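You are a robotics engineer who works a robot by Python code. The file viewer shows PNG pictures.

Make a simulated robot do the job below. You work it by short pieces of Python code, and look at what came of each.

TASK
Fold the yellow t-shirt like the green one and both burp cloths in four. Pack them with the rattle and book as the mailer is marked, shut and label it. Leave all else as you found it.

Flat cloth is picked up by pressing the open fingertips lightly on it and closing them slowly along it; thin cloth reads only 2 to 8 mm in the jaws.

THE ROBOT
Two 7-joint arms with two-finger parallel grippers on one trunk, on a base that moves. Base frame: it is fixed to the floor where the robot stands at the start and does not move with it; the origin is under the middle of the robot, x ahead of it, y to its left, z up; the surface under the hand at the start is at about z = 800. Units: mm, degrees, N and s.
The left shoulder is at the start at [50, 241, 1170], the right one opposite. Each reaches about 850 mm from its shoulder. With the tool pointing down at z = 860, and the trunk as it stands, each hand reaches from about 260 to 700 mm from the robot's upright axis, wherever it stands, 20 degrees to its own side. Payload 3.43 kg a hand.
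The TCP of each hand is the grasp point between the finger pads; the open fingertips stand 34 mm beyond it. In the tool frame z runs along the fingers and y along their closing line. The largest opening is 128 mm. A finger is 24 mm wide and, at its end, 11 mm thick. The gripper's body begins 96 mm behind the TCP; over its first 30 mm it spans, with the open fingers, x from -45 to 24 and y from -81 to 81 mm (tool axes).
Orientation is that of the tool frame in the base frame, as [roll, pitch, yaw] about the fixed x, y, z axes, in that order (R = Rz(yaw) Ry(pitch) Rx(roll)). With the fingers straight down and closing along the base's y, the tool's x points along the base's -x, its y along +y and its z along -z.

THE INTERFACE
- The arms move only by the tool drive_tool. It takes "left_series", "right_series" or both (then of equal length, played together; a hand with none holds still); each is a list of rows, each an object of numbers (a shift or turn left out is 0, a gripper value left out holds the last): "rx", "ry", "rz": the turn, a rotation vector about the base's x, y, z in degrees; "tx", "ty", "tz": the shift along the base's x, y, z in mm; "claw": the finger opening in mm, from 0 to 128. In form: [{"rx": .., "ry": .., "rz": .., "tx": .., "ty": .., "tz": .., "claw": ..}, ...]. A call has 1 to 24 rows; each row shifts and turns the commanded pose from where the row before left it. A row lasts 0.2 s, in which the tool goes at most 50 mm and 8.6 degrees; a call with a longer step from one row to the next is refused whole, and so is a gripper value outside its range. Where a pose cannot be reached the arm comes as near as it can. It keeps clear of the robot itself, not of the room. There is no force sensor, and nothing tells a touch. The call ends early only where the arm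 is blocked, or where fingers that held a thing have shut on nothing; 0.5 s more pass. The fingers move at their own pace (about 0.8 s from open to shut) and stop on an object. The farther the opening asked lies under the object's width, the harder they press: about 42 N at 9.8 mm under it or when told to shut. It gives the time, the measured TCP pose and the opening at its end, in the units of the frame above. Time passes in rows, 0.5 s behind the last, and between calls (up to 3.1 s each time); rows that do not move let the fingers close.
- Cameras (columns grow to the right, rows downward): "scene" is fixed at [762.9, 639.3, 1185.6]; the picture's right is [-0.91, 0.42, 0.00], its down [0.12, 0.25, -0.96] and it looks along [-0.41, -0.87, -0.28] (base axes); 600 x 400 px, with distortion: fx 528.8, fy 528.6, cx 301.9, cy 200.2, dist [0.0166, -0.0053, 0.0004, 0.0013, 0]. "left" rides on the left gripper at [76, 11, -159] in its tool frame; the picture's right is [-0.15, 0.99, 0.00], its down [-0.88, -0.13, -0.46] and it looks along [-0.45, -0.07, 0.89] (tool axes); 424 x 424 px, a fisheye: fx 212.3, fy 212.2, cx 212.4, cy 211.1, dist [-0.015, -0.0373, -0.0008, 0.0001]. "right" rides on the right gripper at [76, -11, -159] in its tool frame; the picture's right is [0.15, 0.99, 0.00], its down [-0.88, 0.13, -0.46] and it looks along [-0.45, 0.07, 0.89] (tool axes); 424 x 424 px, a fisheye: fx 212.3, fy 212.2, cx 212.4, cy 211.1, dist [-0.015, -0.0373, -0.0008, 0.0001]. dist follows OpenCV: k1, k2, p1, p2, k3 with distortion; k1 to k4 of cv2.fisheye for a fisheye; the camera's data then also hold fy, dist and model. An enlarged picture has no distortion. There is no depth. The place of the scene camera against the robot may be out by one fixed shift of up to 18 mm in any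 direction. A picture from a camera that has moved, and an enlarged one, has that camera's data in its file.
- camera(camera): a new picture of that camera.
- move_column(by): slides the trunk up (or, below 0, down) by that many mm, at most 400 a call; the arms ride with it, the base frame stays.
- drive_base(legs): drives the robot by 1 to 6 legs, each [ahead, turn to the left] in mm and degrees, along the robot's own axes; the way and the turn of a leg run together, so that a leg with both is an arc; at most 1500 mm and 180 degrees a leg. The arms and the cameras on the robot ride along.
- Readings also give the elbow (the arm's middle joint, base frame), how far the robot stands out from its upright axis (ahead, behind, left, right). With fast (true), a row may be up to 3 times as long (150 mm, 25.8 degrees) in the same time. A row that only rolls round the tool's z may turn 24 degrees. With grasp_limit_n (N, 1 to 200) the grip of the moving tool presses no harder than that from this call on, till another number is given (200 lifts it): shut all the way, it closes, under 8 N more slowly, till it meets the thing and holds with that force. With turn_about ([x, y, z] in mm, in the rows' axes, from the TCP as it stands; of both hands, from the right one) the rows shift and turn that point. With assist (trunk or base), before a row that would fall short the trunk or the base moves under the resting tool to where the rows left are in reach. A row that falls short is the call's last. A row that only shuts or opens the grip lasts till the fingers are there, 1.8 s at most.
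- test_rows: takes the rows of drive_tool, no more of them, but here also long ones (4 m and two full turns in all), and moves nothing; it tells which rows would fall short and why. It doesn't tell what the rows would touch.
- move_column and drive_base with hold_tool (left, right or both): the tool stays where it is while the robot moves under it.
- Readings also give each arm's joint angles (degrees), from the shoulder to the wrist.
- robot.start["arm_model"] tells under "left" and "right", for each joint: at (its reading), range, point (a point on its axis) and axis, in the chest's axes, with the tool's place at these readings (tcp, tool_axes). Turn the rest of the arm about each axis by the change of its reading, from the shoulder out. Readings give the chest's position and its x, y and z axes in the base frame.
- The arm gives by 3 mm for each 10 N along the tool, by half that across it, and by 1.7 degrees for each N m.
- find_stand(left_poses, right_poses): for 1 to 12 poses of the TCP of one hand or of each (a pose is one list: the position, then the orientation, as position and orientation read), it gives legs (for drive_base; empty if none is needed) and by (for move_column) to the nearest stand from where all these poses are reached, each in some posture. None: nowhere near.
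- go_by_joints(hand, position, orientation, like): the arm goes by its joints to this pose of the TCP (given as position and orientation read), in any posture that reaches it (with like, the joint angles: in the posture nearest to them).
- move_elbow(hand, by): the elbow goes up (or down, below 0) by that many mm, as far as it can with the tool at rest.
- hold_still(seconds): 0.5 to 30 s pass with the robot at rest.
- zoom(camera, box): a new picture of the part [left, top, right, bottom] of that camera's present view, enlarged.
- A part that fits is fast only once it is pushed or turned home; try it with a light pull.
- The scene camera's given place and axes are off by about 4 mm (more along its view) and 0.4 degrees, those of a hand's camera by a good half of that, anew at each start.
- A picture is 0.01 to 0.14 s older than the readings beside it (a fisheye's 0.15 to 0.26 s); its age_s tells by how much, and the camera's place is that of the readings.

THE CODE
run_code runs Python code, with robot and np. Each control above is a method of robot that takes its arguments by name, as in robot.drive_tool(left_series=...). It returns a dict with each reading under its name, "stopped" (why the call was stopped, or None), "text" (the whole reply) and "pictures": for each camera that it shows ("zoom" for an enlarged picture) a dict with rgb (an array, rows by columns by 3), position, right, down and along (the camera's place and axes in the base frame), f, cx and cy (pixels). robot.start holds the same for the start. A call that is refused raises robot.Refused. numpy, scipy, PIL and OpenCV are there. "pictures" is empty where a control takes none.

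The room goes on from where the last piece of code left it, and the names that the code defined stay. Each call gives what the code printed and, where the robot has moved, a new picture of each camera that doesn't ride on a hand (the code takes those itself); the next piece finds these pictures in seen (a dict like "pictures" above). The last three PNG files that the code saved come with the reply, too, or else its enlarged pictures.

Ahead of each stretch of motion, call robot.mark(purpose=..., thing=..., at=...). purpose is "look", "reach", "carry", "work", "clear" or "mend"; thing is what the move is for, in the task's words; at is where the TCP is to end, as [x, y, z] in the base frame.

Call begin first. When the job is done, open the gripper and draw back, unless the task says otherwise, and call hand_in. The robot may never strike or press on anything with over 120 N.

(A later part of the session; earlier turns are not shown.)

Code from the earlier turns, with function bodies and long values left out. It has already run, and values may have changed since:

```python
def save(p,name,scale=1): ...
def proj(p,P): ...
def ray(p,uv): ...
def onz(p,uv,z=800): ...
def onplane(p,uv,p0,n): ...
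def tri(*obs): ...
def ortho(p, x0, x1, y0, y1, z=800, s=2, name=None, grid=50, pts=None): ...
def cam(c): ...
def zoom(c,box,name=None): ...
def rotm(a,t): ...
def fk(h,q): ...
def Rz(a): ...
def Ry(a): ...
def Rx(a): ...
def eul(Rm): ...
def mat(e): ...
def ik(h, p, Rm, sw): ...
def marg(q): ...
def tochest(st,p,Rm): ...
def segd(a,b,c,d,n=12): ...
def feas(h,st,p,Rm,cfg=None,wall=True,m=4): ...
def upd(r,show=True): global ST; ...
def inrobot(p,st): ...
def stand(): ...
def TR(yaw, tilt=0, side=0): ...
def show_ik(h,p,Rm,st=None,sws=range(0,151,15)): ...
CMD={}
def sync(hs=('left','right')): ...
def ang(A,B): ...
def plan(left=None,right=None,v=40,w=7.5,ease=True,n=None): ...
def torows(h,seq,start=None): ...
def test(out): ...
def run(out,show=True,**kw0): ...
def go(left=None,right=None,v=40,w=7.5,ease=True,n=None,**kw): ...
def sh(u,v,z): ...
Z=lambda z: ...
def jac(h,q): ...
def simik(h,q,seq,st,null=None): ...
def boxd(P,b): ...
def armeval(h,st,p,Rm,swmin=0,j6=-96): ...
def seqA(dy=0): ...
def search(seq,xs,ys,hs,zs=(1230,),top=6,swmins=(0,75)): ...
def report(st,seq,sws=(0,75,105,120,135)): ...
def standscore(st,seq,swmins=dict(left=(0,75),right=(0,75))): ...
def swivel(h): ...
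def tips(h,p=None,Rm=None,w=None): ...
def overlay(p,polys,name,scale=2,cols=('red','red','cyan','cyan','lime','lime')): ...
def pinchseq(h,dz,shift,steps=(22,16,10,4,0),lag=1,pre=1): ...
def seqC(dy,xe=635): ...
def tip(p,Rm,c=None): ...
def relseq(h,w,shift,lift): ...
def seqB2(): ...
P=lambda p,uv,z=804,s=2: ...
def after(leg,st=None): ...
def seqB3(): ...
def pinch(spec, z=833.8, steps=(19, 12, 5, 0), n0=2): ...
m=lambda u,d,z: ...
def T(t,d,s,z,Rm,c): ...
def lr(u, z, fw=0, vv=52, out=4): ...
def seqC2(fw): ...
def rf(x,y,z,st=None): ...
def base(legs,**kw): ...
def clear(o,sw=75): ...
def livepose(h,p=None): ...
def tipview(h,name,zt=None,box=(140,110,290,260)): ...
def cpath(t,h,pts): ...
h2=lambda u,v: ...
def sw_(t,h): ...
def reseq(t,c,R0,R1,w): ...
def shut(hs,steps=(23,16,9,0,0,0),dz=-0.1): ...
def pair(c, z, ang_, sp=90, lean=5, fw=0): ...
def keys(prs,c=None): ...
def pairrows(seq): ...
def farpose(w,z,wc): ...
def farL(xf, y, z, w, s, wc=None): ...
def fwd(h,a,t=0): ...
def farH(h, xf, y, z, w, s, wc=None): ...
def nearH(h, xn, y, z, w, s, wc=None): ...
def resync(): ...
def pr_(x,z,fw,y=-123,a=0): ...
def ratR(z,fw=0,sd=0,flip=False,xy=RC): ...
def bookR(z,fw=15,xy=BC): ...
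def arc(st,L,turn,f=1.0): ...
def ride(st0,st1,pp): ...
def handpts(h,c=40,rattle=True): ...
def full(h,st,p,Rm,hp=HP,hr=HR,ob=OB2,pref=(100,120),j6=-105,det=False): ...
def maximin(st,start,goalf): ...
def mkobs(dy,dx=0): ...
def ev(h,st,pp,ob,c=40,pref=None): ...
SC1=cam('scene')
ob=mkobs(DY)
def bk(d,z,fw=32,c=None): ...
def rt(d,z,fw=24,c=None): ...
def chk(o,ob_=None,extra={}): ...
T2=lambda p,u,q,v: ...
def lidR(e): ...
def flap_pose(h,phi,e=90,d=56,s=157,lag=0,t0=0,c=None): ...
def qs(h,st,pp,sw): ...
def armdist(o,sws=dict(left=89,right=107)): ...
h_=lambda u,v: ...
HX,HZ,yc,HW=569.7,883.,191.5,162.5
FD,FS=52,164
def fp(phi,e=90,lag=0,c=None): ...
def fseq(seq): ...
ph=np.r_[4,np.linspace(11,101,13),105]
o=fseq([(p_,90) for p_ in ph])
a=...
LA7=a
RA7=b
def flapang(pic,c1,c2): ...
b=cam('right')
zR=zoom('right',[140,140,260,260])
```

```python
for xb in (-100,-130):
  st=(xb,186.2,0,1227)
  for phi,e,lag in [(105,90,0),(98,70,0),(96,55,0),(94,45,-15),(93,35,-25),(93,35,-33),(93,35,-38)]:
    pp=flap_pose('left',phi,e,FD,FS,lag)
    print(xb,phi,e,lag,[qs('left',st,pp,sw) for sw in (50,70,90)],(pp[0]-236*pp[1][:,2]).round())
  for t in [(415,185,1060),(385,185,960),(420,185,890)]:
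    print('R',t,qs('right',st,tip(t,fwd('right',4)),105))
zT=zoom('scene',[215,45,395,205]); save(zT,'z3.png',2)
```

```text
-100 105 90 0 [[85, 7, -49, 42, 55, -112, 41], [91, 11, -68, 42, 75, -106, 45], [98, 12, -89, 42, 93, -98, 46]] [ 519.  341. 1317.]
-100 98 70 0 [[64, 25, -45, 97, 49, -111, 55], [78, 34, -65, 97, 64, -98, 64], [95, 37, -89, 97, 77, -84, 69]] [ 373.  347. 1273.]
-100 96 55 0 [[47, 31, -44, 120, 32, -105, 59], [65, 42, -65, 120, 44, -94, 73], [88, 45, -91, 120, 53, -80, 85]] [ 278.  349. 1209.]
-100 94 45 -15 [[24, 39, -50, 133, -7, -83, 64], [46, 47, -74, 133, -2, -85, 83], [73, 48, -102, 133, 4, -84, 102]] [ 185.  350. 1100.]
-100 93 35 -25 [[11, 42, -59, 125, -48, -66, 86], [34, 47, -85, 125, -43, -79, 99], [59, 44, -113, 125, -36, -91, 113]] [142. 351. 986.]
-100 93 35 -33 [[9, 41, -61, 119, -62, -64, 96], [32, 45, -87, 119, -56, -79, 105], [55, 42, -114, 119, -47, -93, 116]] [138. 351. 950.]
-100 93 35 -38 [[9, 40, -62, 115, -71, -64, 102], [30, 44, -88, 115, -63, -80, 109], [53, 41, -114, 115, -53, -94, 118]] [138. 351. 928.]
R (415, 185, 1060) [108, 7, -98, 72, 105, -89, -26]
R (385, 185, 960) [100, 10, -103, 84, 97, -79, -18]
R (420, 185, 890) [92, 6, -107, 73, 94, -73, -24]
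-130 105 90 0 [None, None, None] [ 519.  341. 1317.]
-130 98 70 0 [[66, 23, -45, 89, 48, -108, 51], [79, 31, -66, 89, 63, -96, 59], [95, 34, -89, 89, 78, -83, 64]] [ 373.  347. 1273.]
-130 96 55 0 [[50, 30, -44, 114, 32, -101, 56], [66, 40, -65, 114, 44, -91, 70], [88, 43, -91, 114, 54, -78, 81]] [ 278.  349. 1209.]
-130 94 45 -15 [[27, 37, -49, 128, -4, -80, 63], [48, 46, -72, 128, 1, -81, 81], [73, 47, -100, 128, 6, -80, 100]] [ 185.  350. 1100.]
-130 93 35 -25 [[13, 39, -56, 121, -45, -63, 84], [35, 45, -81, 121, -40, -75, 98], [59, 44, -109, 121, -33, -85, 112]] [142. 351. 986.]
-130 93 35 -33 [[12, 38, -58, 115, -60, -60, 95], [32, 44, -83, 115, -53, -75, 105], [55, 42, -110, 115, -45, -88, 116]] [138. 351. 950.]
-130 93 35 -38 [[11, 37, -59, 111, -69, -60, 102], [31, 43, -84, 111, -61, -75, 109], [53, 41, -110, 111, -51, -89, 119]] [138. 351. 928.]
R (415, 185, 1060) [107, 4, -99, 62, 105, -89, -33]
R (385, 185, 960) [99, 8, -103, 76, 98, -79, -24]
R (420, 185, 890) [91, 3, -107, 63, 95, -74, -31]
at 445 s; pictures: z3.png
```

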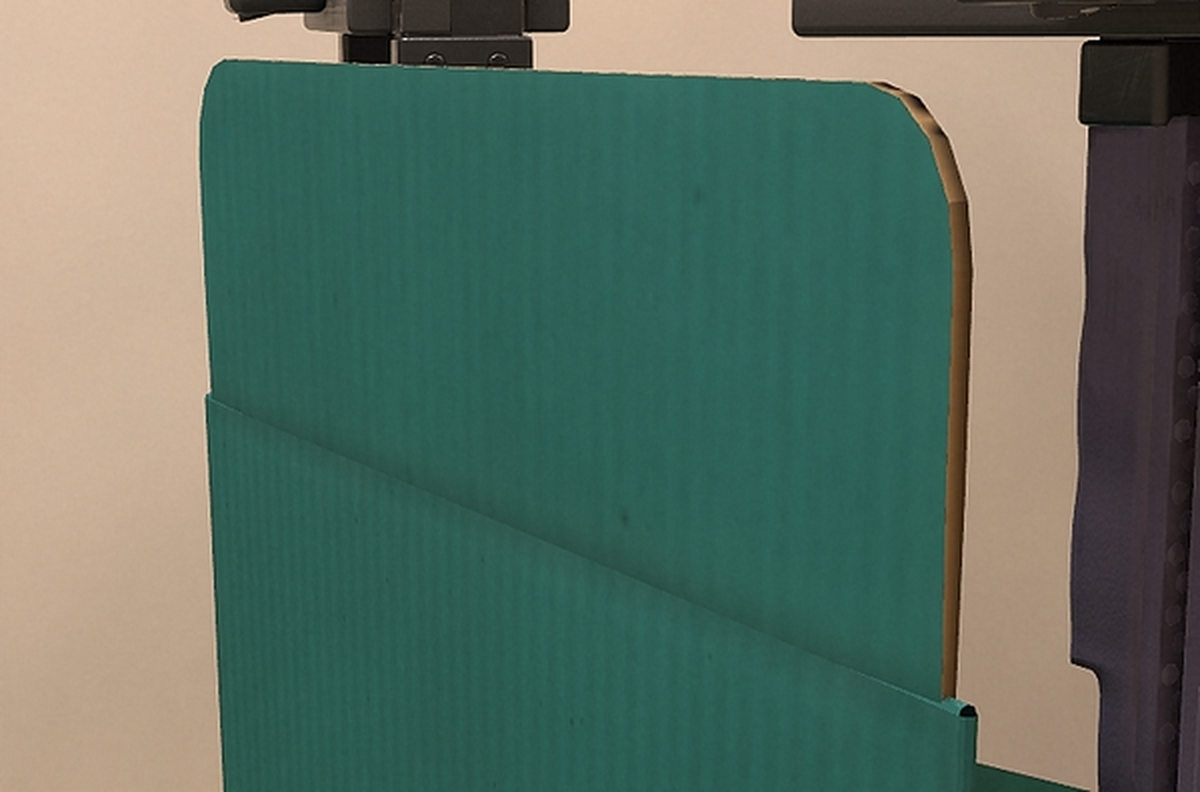

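```python
robot.mark(purpose="work", thing="mailer side flaps", at=np.round(CMD['right'][0]).tolist())
res=run({'right':[(CMD['right'][0].copy(),CMD['right'][1].copy(),0)]},grasp_limit_n=8)
if not res['stopped']:
    r=base([[-55,0]],hold_tool="both")
    print(r['stopped'],stand(),swivel('left'),swivel('right'))
a=cam('left'); b=cam('right'); save(a,'l.png',2); save(b,'r.png',2)
```

```text
stopped: None t 450.5
L [519.5, 341.3, 1080.9] [179.8, -0.1, -165.0] w 2.6 E [295.0, 533.0, 1264.0] q [97, 23, -84, 68, 92, -100, 60]
R [519.8, 42.7, 1081.3] [-179.8, -0.1, 165.0] w 33.0 E [288.0, -147.0, 1324.0] q [110, 21, -109, 67, 112, -87, 58]
base [-42.5, 185.3, 0.1] chest [-43.6, 186.4, 1227.3] out [610.0, 280.0, 410.0, 410.0]
right meas-cmd [0.3 0.2 0.3] 0.2
stopped: None t 453.4
L [520.6, 339.3, 1081.0] [179.9, -0.2, -165.2] w 2.6 E [256.0, 471.0, 1267.0] q [97, 12, -85, 42, 90, -100, 45]
R [520.2, 43.2, 1081.1] [180.0, 0.0, 165.5] w 2.6 E [252.0, -92.0, 1303.0] q [105, 11, -108, 43, 111, -91, 45]
base [-100.9, 186.5, 0.1] chest [-97.8, 186.0, 1227.3] out [670.0, 280.0, 350.0, 350.0]
None (-97.8, 186.0, np.float64(0.2406408589933508), 1227.3) 86 109
at 453 s; pictures: scene, l.png, r.png
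```

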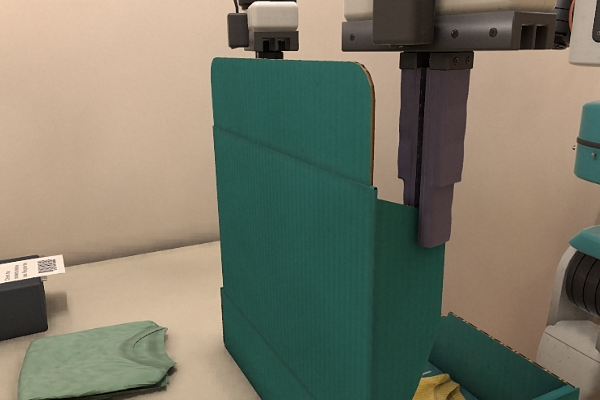

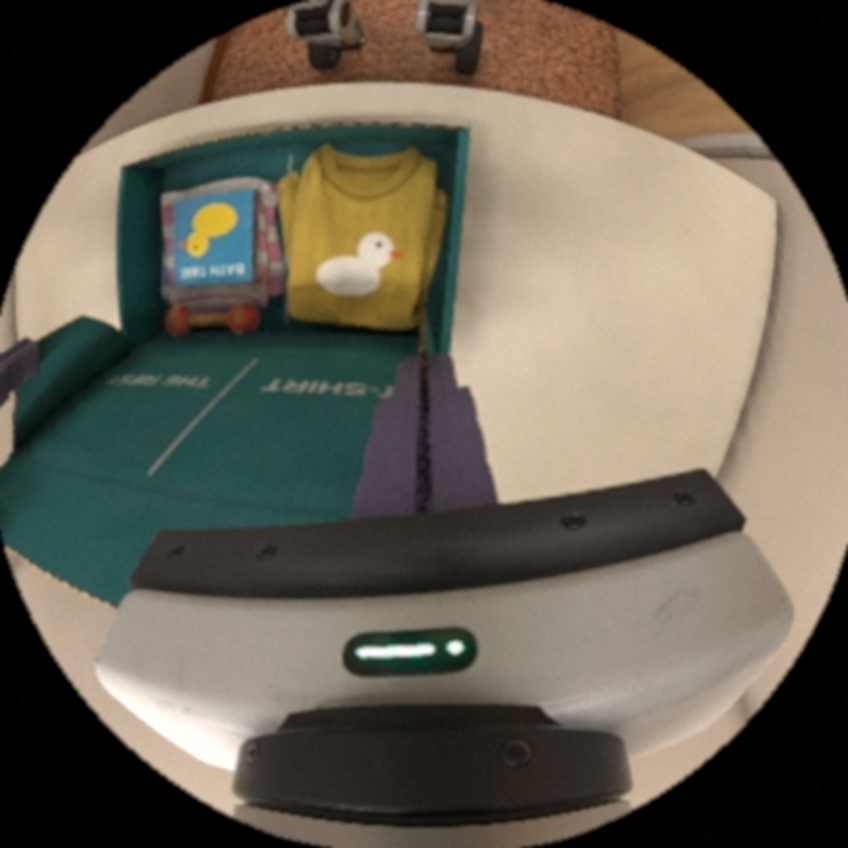

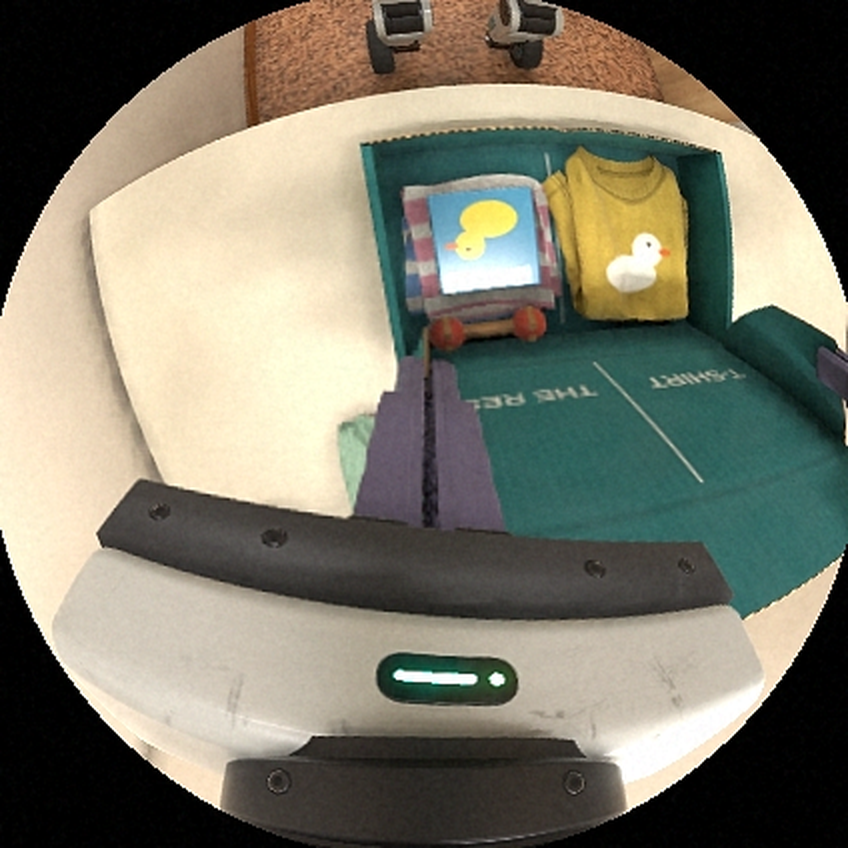

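```python
LA8=a;RA8=b
print('before: R cam',P(RA7,(378,128),883),P(RA7,(736,165),883),' L cam',P(LA7,(469,129),883),P(LA7,(119,171),883))
print('now:    R cam',P(b,(360,143),883),P(b,(723,151),883),' L cam',P(a,(470,126),883),P(a,(120,168),883))
zR=zoom('right',[170,55,290,185]); save(zR,'z2.png',2)
zL=zoom('left',[130,50,260,190]); save(zL,'z1.png',2)
SC2=cam('scene')
print(P(SC1,(467,690),800),P(SC2,(448,690),800))
```

```text
before: R cam [352.6  22.4 883. ] [363.6 382.3 883. ]  L cam [355.5 356.2 883. ] [374.4   8.6 883. ]
now:    R cam [364.8   5.8 883. ] [349.  364.4 883. ]  L cam [352.5 355.6 883. ] [370.    6.5 883. ]
[580.2  27.2 800. ] [591.9  21.8 800. ]
at 453 s; pictures: z2.png, z1.png
```

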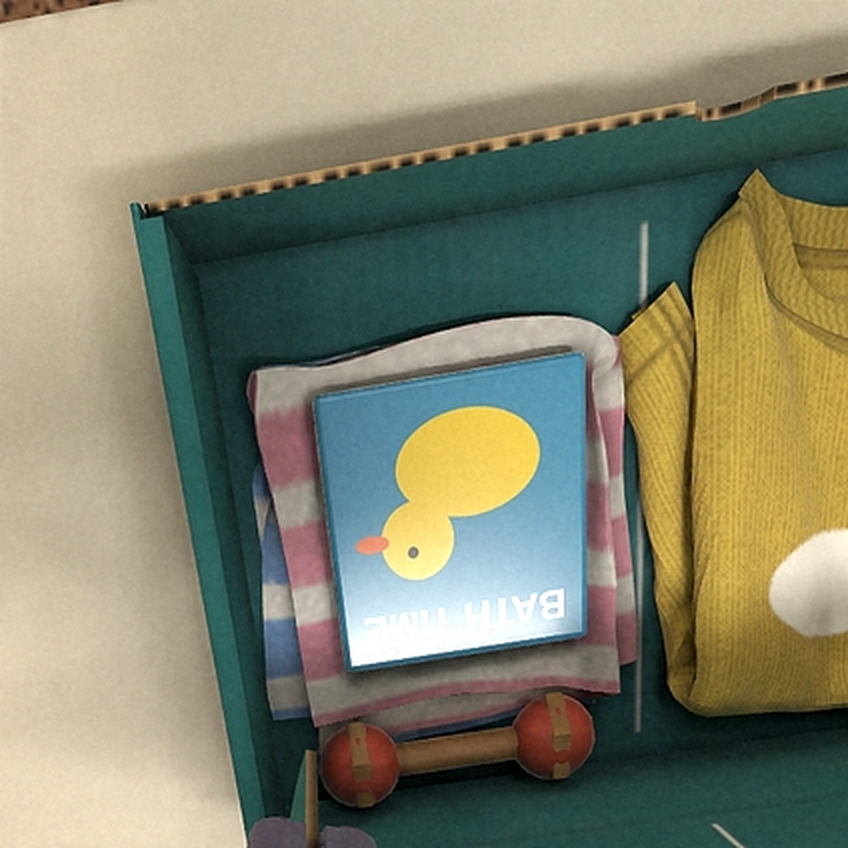

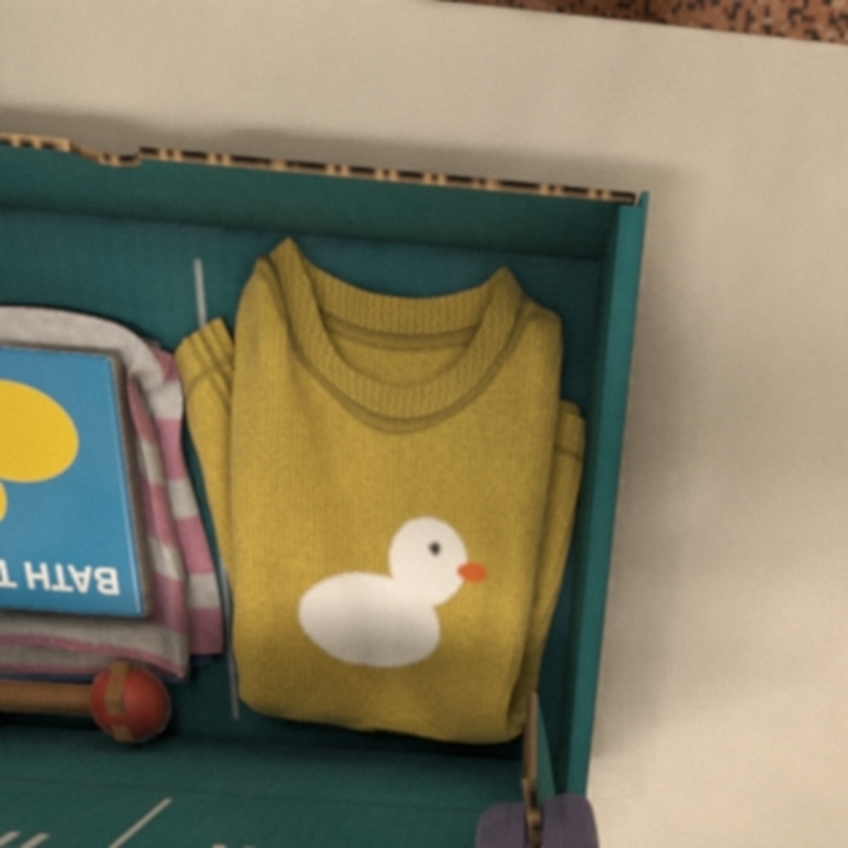

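```python
print('R flap low corner',onz(zR,h_(312,751),968).round(1),'L',onz(zL,h_(533,694),968).round(1))
print('R front outer',onz(zR,h_(131,204),883).round(1),'notch R',onz(zR,h_(695,106),883).round(1),'front wall',onz(zR,h_(150,210),883).round(1),'side',onz(zR,h_(238,800),883).round(1))
print('L front outer',onz(zL,h_(650,192),883).round(1),'notch L',onz(zL,h_(143,152),883).round(1),'notch R',onz(zL,h_(68,144),883).round(1),'front wall',onz(zL,h_(632,198),883).round(1),'side',onz(zL,h_(588,790),883).round(1))
print('notchR tri',tri((zR,h_(695,106)),(zL,h_(68,144))))
save(SC2,'s.png',2)
```

```text
R flap low corner [512.8  45.  968. ] L [499.7 335.2 968. ]
R front outer [364.9   6.1 883. ] notch R [359.9 172.  883. ] front wall [366.9  11.5 883. ] side [550.4  12.5 883. ]
L front outer [353.6 356.9 883. ] notch L [361.7 194.5 883. ] notch R [362.4 171.  883. ] front wall [355.8 351.3 883. ] side [554.1 364.8 883. ]
notchR tri (array([361.4, 171.5, 884.2]), array([1.2, 1.2]))
at 453 s; pictures: s.png
```

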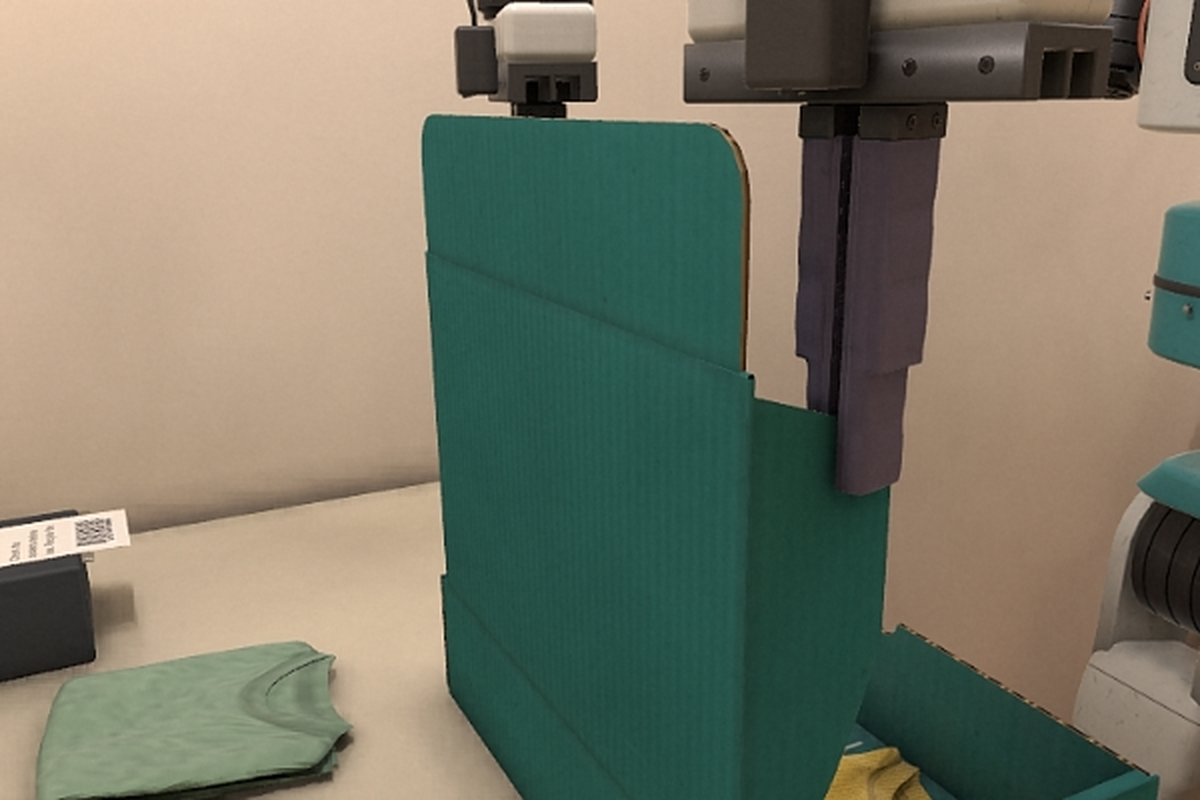

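```python
def fpose(h,phi,e,d,s,box,lag=0,c=None):
    sg=1 if h=='left' else -1
    B=Rz(box[2]);Q=Rz(sg*phi);L=lidR(e)
    pc=np.array([0,sg*HW,s+12])+Q@np.array([0,sg*d,0])
    R_=B@Ry(lag)@L@Q@TR(-90*sg); pc=np.array([box[0],box[1],HZ])+B@L@pc
    return tip(pc+12*R_[:,2],R_,c)
box0=(573.2,190.7,2.2); e0=91.6; G={}
for h in('left','right'):
    sg=1 if h=='left' else -1
    pc=CMD[h][0]+22*CMD[h][1][:,2]
    v=lidR(e0).T@Rz(-box0[2])@(pc-[box0[0],box0[1],HZ])-[0,sg*HW,0]
    G[h]=dict(d=np.hypot(v[0],v[1]),s=v[2]-12,phi=np.degrees(np.arctan2(-v[0],sg*v[1])))
    print(h,G[h], ang(fpose(h,G[h]['phi'],e0,G[h]['d'],G[h]['s'],box0,1.6)[1],CMD[h][1]))
box1=(569.,191.,0.)
es=[89.5,85.5,80.5,75.5,70.5,65.5,61,57.5,55]
o={h:[] for h in G}
for e in es:
    f=(e0-e)/(e0-55); bx=tuple(np.array(box0)+(np.array(box1)-box0)*f)
    for h in G: o[h].append(fpose(h,G[h]['phi']+(96-G[h]['phi'])*f,e,G[h]['d'],G[h]['s'],bx,1.6*(1-f),0))
print([np.round(o[h][0][0]-CMD[h][0],1) for h in G],[np.round(o[h][-1][0],1) for h in G])
if test(o):
    robot.mark(purpose="work", thing="mailer lid", at=np.round(o['right'][-1][0]).tolist())
    res=run(o,grasp_limit_n=8)
    a=cam('left'); b=cam('right');a=cam('left'); b=cam('right'); save(a,'l.png',2); save(b,'r.png',2)
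```

```text
left {'d': np.float64(53.20005626624467), 's': np.float64(162.6209025976767), 'phi': np.float64(103.00243475796894)} 3.010325443755726
right {'d': np.float64(65.79009638504482), 's': np.float64(162.394487222919), 'phi': np.float64(105.10420078731279)} 3.575739521692827
[array([-6.1,  0.3, -1.8]), array([-6.7, -0.7, -2.3])] [array([ 412.9,  347.9, 1013.7]), array([ 402.8,   35.4, 1006.3])]
9 rows: every row is in reach
stopped: None t 455.8
L [412.9, 348.2, 1014.8] [-176.0, 35.1, -173.0] w 2.6 E [183.0, 634.0, 1220.0] q [88, 45, -92, 121, 53, -80, 85]
R [402.8, 35.4, 1007.0] [175.8, 35.2, 172.6] w 2.6 E [193.0, -232.0, 1314.0] q [112, 38, -121, 123, 58, -65, 101]
base [-100.9, 186.5, 0.1] chest [-98.2, 185.9, 1227.4] out [540.0, 280.0, 510.0, 490.0]
left meas-cmd [0.  0.3 1.1] 0.4
right meas-cmd [0.  0.  0.7] 0.4
at 456 s; pictures: scene, l.png, r.png
```

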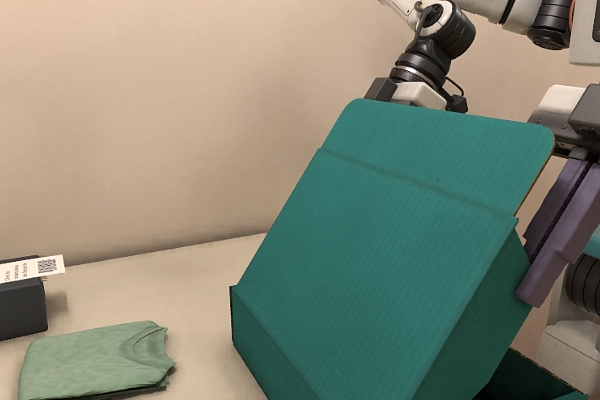

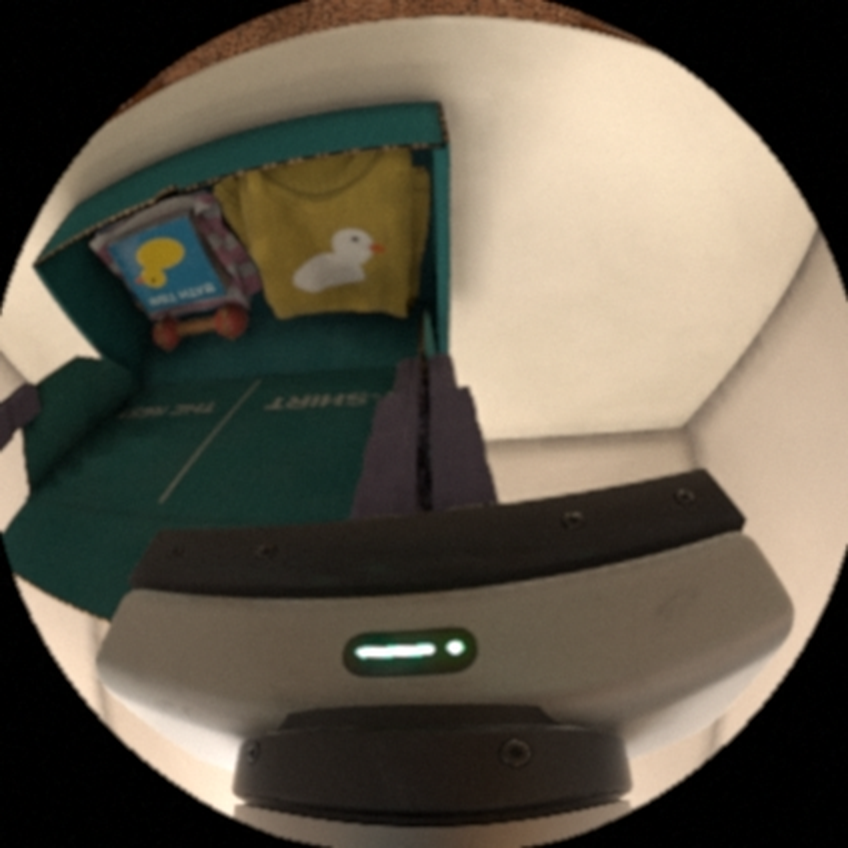

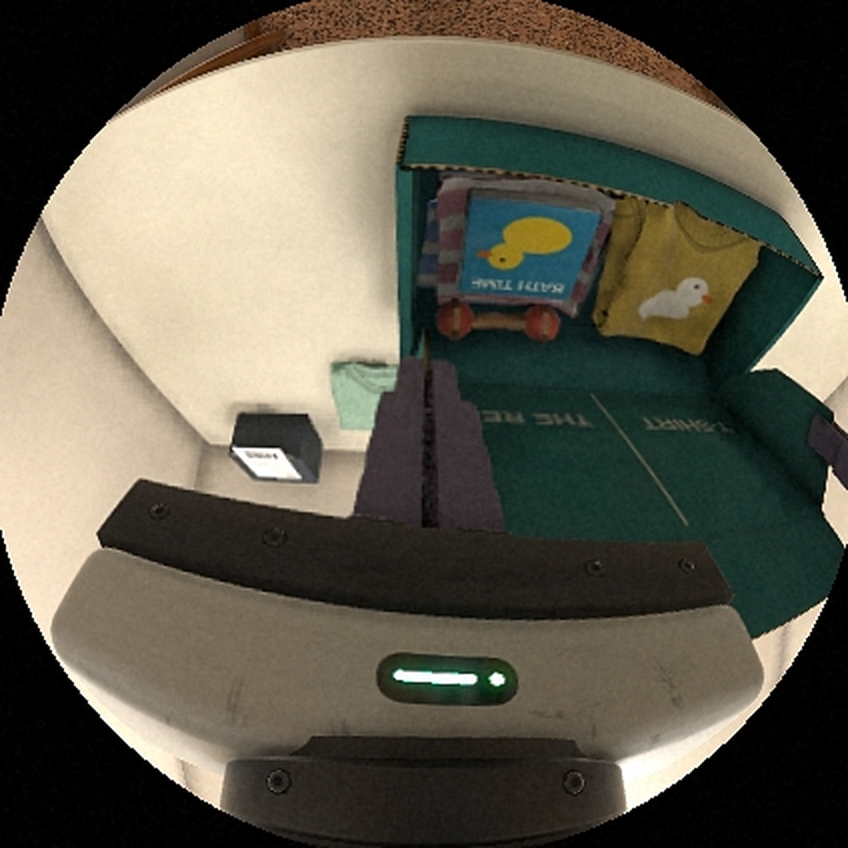

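```python
zR=zoom('left',[10,150,110,250]); save(zR,'z2.png',2)
zL=zoom('right',[320,150,420,250]); save(zL,'z1.png',2)
print('R cam',P(b,(397,165),883),P(b,(823,276),883),' L cam',P(a,(449,145),883),P(a,(33,264),883))
print('bottom R',P(b,(408,116),800),'L',P(a,(442,101),800))
```

```text
R cam [355.9  15.8 883. ] [352.8 367.3 883. ]  L cam [357.9 365.3 883. ] [357.8  23.2 883. ]
bottom R [355.7  16.7 800. ] L [356.8 366.5 800. ]
at 456 s; pictures: z2.png, z1.png
```

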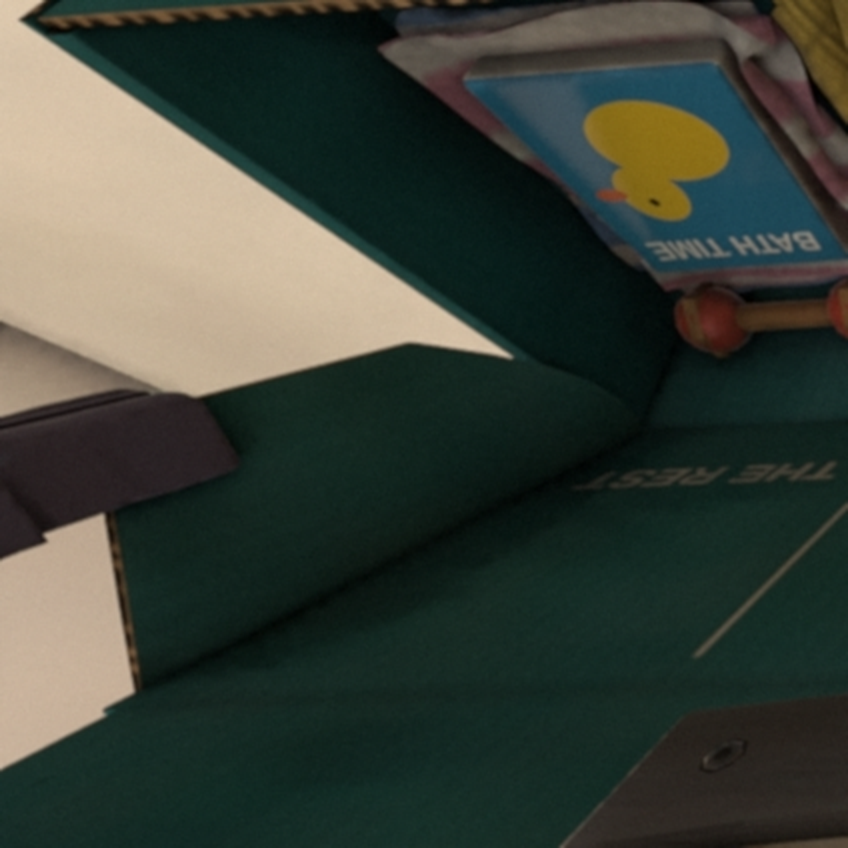

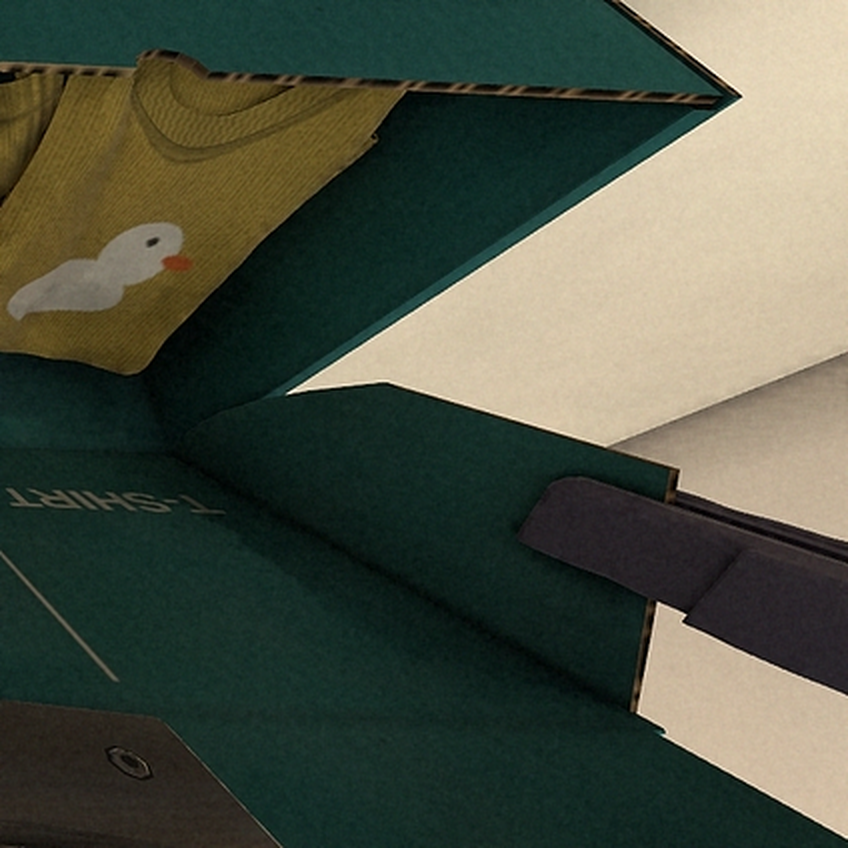

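```python
SC3=cam('scene'); zs=zoom('scene',[480,170,570,260]); 
print('lid top L',tri((zL,h_(663,733)),(SC3,(518,218))),'lid top R',tri((zR,h_(104,712)),(SC3,(317,150))))
box1=(571.,191.,0.)
seq=[(52.5,0.2),(48.5,0.55),(45,0.85),(43.5,1)]
o={h:[] for h in G}
for e,f in seq:
    bx=(569+2*f,191,0)
    o['left'].append(fpose('left',96-3*f,e,G['left']['d'],G['left']['s'],bx,-12*f,0))
    o['right'].append(fpose('right',96-6*f,e,G['right']['d'],G['right']['s'],bx,0,0))
if test(o):
    res=run(o,grasp_limit_n=8)
    if not res['stopped']:
        robot.mark(purpose="clear", thing="mailer side flap", at=[385,-20,1000])
        res=run({'right':[(CMD['right'][0].copy(),CMD['right'][1].copy(),16)]})
    a=cam('left'); b=cam('right');a=cam('left'); b=cam('right'); save(a,'l.png',2); save(b,'r.png',2)
```

```text
lid top L (array([ 446.3,  355.2, 1058.1]), array([0.2, 0.2])) lid top R (array([ 454.2,   23.2, 1054.2]), array([1.4, 1.4]))
4 rows: every row is in reach
stopped: None t 457.0
L [389.1, 351.2, 976.9] [-175.8, 58.4, -174.7] w 2.6 E [166.0, 643.0, 1166.0] q [75, 47, -104, 133, 6, -84, 102]
R [383.5, 28.6, 970.6] [-179.8, 46.6, -179.9] w 2.6 E [202.0, -234.0, 1277.0] q [104, 39, -127, 131, 30, -73, 112]
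base [-100.9, 186.5, 0.2] chest [-97.8, 186.1, 1228.3] out [520.0, 280.0, 520.0, 490.0]
left meas-cmd [0.1 0.5 0.7] 0.4
right meas-cmd [0.2 0.1 0.1] 0.2
stopped: None t 457.6
L [389.1, 351.0, 976.9] [-175.7, 58.3, -174.6] w 2.6 E [166.0, 642.0, 1166.0] q [75, 47, -104, 133, 6, -84, 102]
R [383.2, 28.6, 970.4] [-179.8, 46.6, -179.8] w 15.4 E [202.0, -234.0, 1277.0] q [104, 38, -127, 131, 30, -73, 112]
base [-100.9, 186.5, 0.1] chest [-97.9, 186.1, 1228.2] out [520.0, 280.0, 520.0, 490.0]
right meas-cmd [-0.1  0.1 -0.1] 0.2
at 458 s; pictures: scene, l.png, r.png
```

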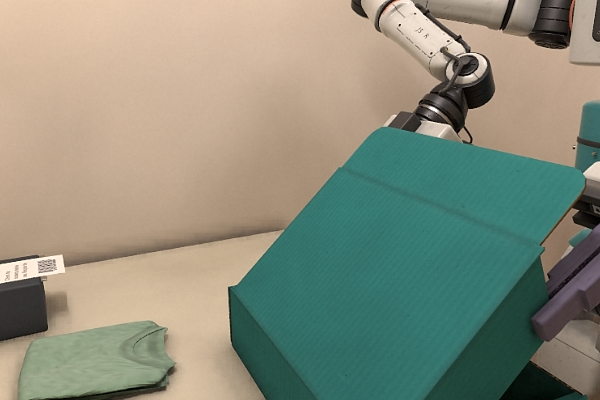

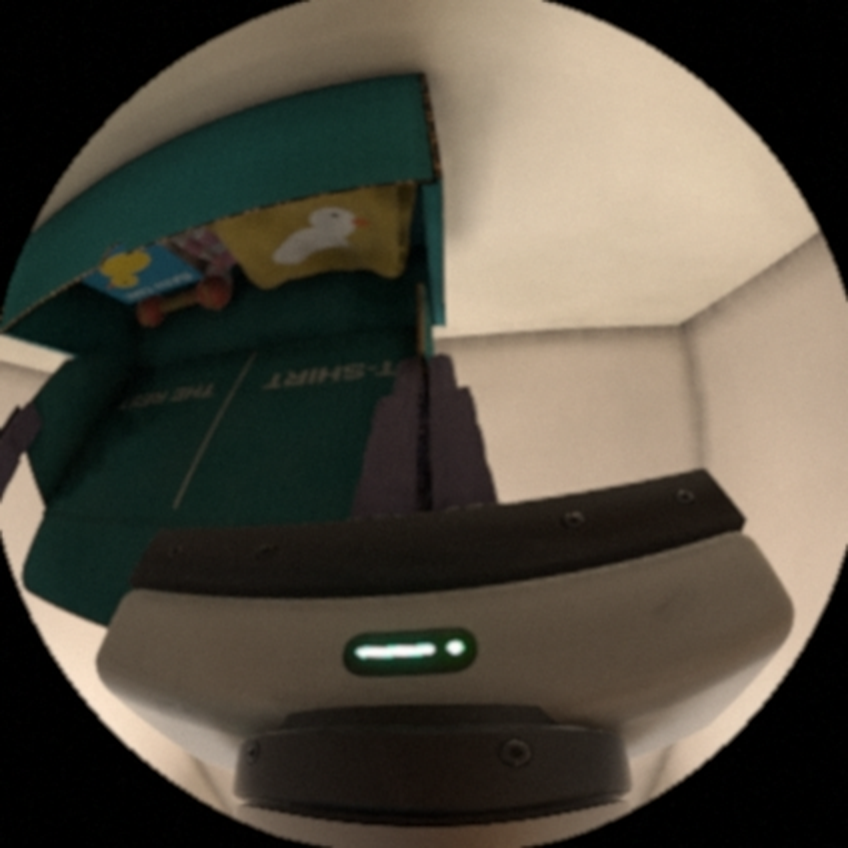

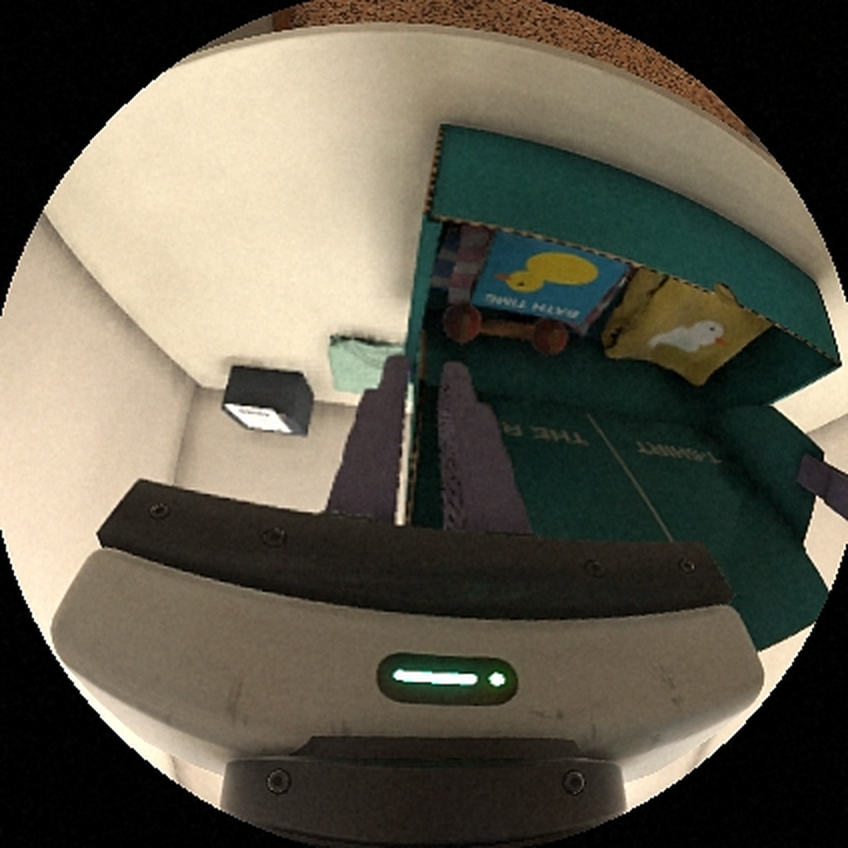

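```python
box1=(571.,191.,0.)
def strad(xp,zt,al,w=128,y=185):
    # near finger's inner tip corner at (xp,zt); forward tilt al; opening w
    a_=np.radians(al)
    return tip((xp+w/2*np.cos(a_),y,zt+w/2*np.sin(a_)),fwd('right',al),w)
Lf=lambda e,lag,c=0: fpose('left',93,e,G['left']['d'],G['left']['s'],box1,lag,c)
Rk=[tip((383,24,972),TR(0,44),16),tip((372,-22,998),TR(8,33),16),tip((385,-18,1068),Ry(-14)@TR(45),30),tip((408,85,1085),Ry(-7)@TR(78),95),strad(354,1054,5)]
Lk=[Lf(43.3,-12.5),Lf(41.5,-17),Lf(37.5,-27),Lf(35.3,-32),Lf(35,-33)]
o=plan(left=Lk,right=Rk,v=[25,35,40,44,40],w=8)
# keep the left exactly on its arc
ob2={k:v for k,v in ob.items() if k not in('lid','flapR','flapL','box')}
chk(o,ob2); armdist(o); print(len(o['left']),test(o))
def lidco(p,e): 
    v=lidR(e).T@(np.array(p)-[box1[0],box1[1],HZ]); return v  # x: outward normal, z: along lid
for l_,r_ in zip(o['left'],o['right']):
    pc=l_[0]+22*l_[1][:,2]-[box1[0],0,HZ]; e=np.degrees(np.arctan2(pc[2],-pc[0]))+np.degrees(np.arctan2(G['left']['d'],G['left']['s']+12))
    hp,hr=handpts('right',r_[2],False);pts=np.array([lidco(p_,e) for p_ in hp@r_[1].T+r_[0]])
    print(round(e,1),round(np.hypot(pc[0],pc[2]),1),round((boxd(pts,([-2,-163,0],[2,163,293]))-hr).min()),end=' | ')
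```

```text
left [(93, 'frame', 27), (93, 'frame', 27), (93, 'frame', 27), (93, 'frame', 27), (94, 'frame', 27), (95, 'frame', 27), (97, 'frame', 27), (98, 'frame', 27), (100, 'frame', 27), (102, 'frame', 27), (103, 'frame', 27), (105, 'frame', 27), (107, 'frame', 27), (108, 'frame', 27), (109, 'frame', 27), (109, 'frame', 27), (110, 'frame', 27)]
right [(80, 'rwall', 27), (73, 'rwall', 27), (38, 'rwall', 27), (24, 'rwall', 27), (27, 'rwall', 27), (34, 'rwall', 27), (42, 'rwall', 27), (53, 'rwall', 27), (65, 'rwall', 27), (75, 'rwall', 27), (92, 'rwall', 27), (115, 'rwall', 27), (144, 'rwall', 27), (173, 'rwall', 27), (204, 'rwall', 27), (240, 'rwall', 27), (261, 'rwall', 27)]
between arms [174, 181, 223, 255, 266, 279, 286, 292, 296, 293, 280, 260, 240, 221, 195, 164, 148]
17 rows: every row is in reach
17 True
43.5 182.5 27 | 43.3 182.5 39 | 42.5 182.5 25 | 41.3 182.5 26 | 40.5 182.5 19 | 39.7 182.4 19 | 38.9 182.5 19 | 38.3 182.5 22 | 37.7 182.5 26 | 37.1 182.5 25 | 36.4 182.5 22 | 35.9 182.4 26 | 35.5 182.5 28 | 35.3 182.5 27 | 35.1 182.5 21 | 35.0 182.5 10 | 35.0 182.5 4 |
at 458 s; pictures: scene
```

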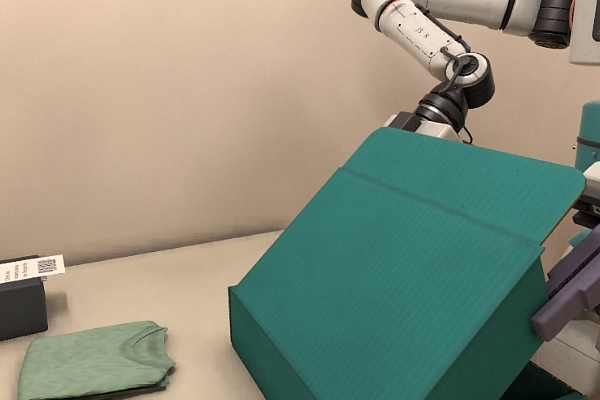

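```python
robot.mark(purpose="reach", thing="mailer front flap", at=np.round(o['right'][-1][0]).tolist())
res=run(o)
a=cam('left'); b=cam('right');a=cam('left'); b=cam('right'); save(a,'l.png',2); save(b,'r.png',2)
```

```text
stopped: None t 461.6
L [375.0, 351.2, 940.3] [-131.4, 86.6, -131.4] w 2.9 E [158.0, 615.0, 1092.0] q [59, 40, -119, 119, -44, -95, 118]
R [414.9, 185.2, 1093.4] [-174.8, 0.0, -90.0] w 127.7 E [239.0, -71.0, 1349.0] q [114, 7, -107, 74, 112, -82, -27]
base [-100.9, 186.5, 0.1] chest [-97.9, 185.9, 1227.0] out [590.0, 280.0, 500.0, 330.0]
left meas-cmd [-0.5  0.5 -0.1] 0.5
right meas-cmd [ 0.1  0.2 -0. ] 0.2
at 462 s; pictures: scene, l.png, r.png
```

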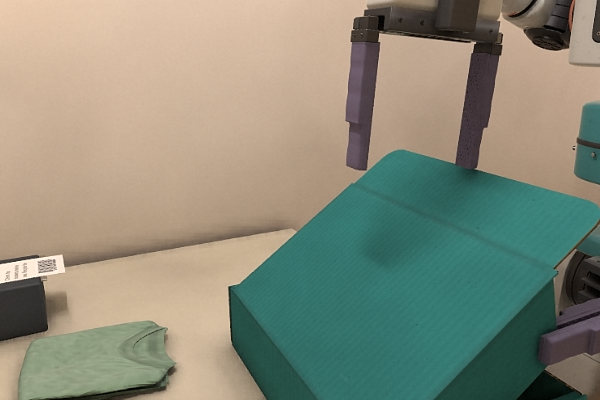

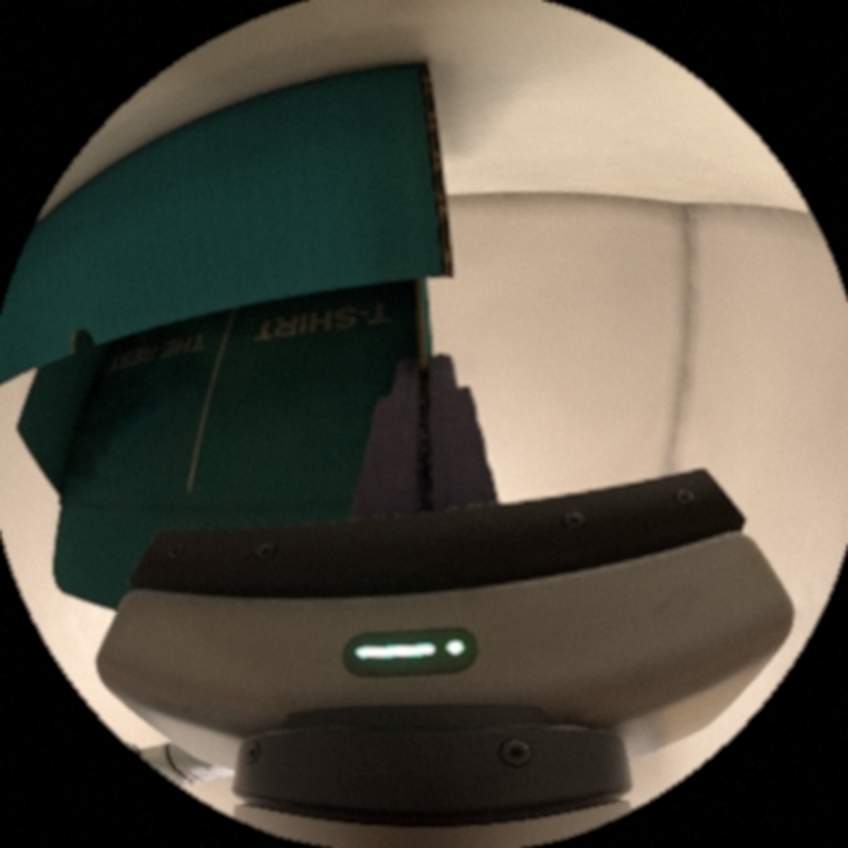

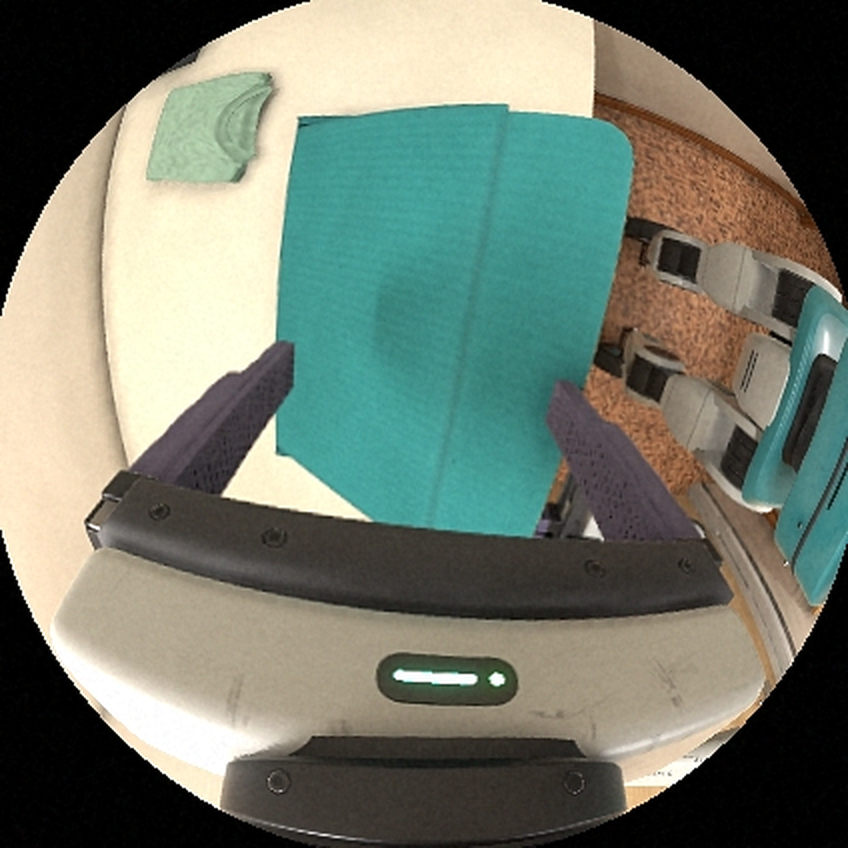

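```python
RA9=b;LA9=a;SC4=cam('scene')
zR=zoom('right',[230,30,340,140]); save(zR,'z2.png',2)
zL=zoom('left',[0,190,120,310]); save(zL,'z1.png',2)
zS=zoom('scene',[480,180,600,390]); save(zS,'z3.png',2)
```

```text
at 462 s; pictures: z2.png, z1.png, z3.png
```

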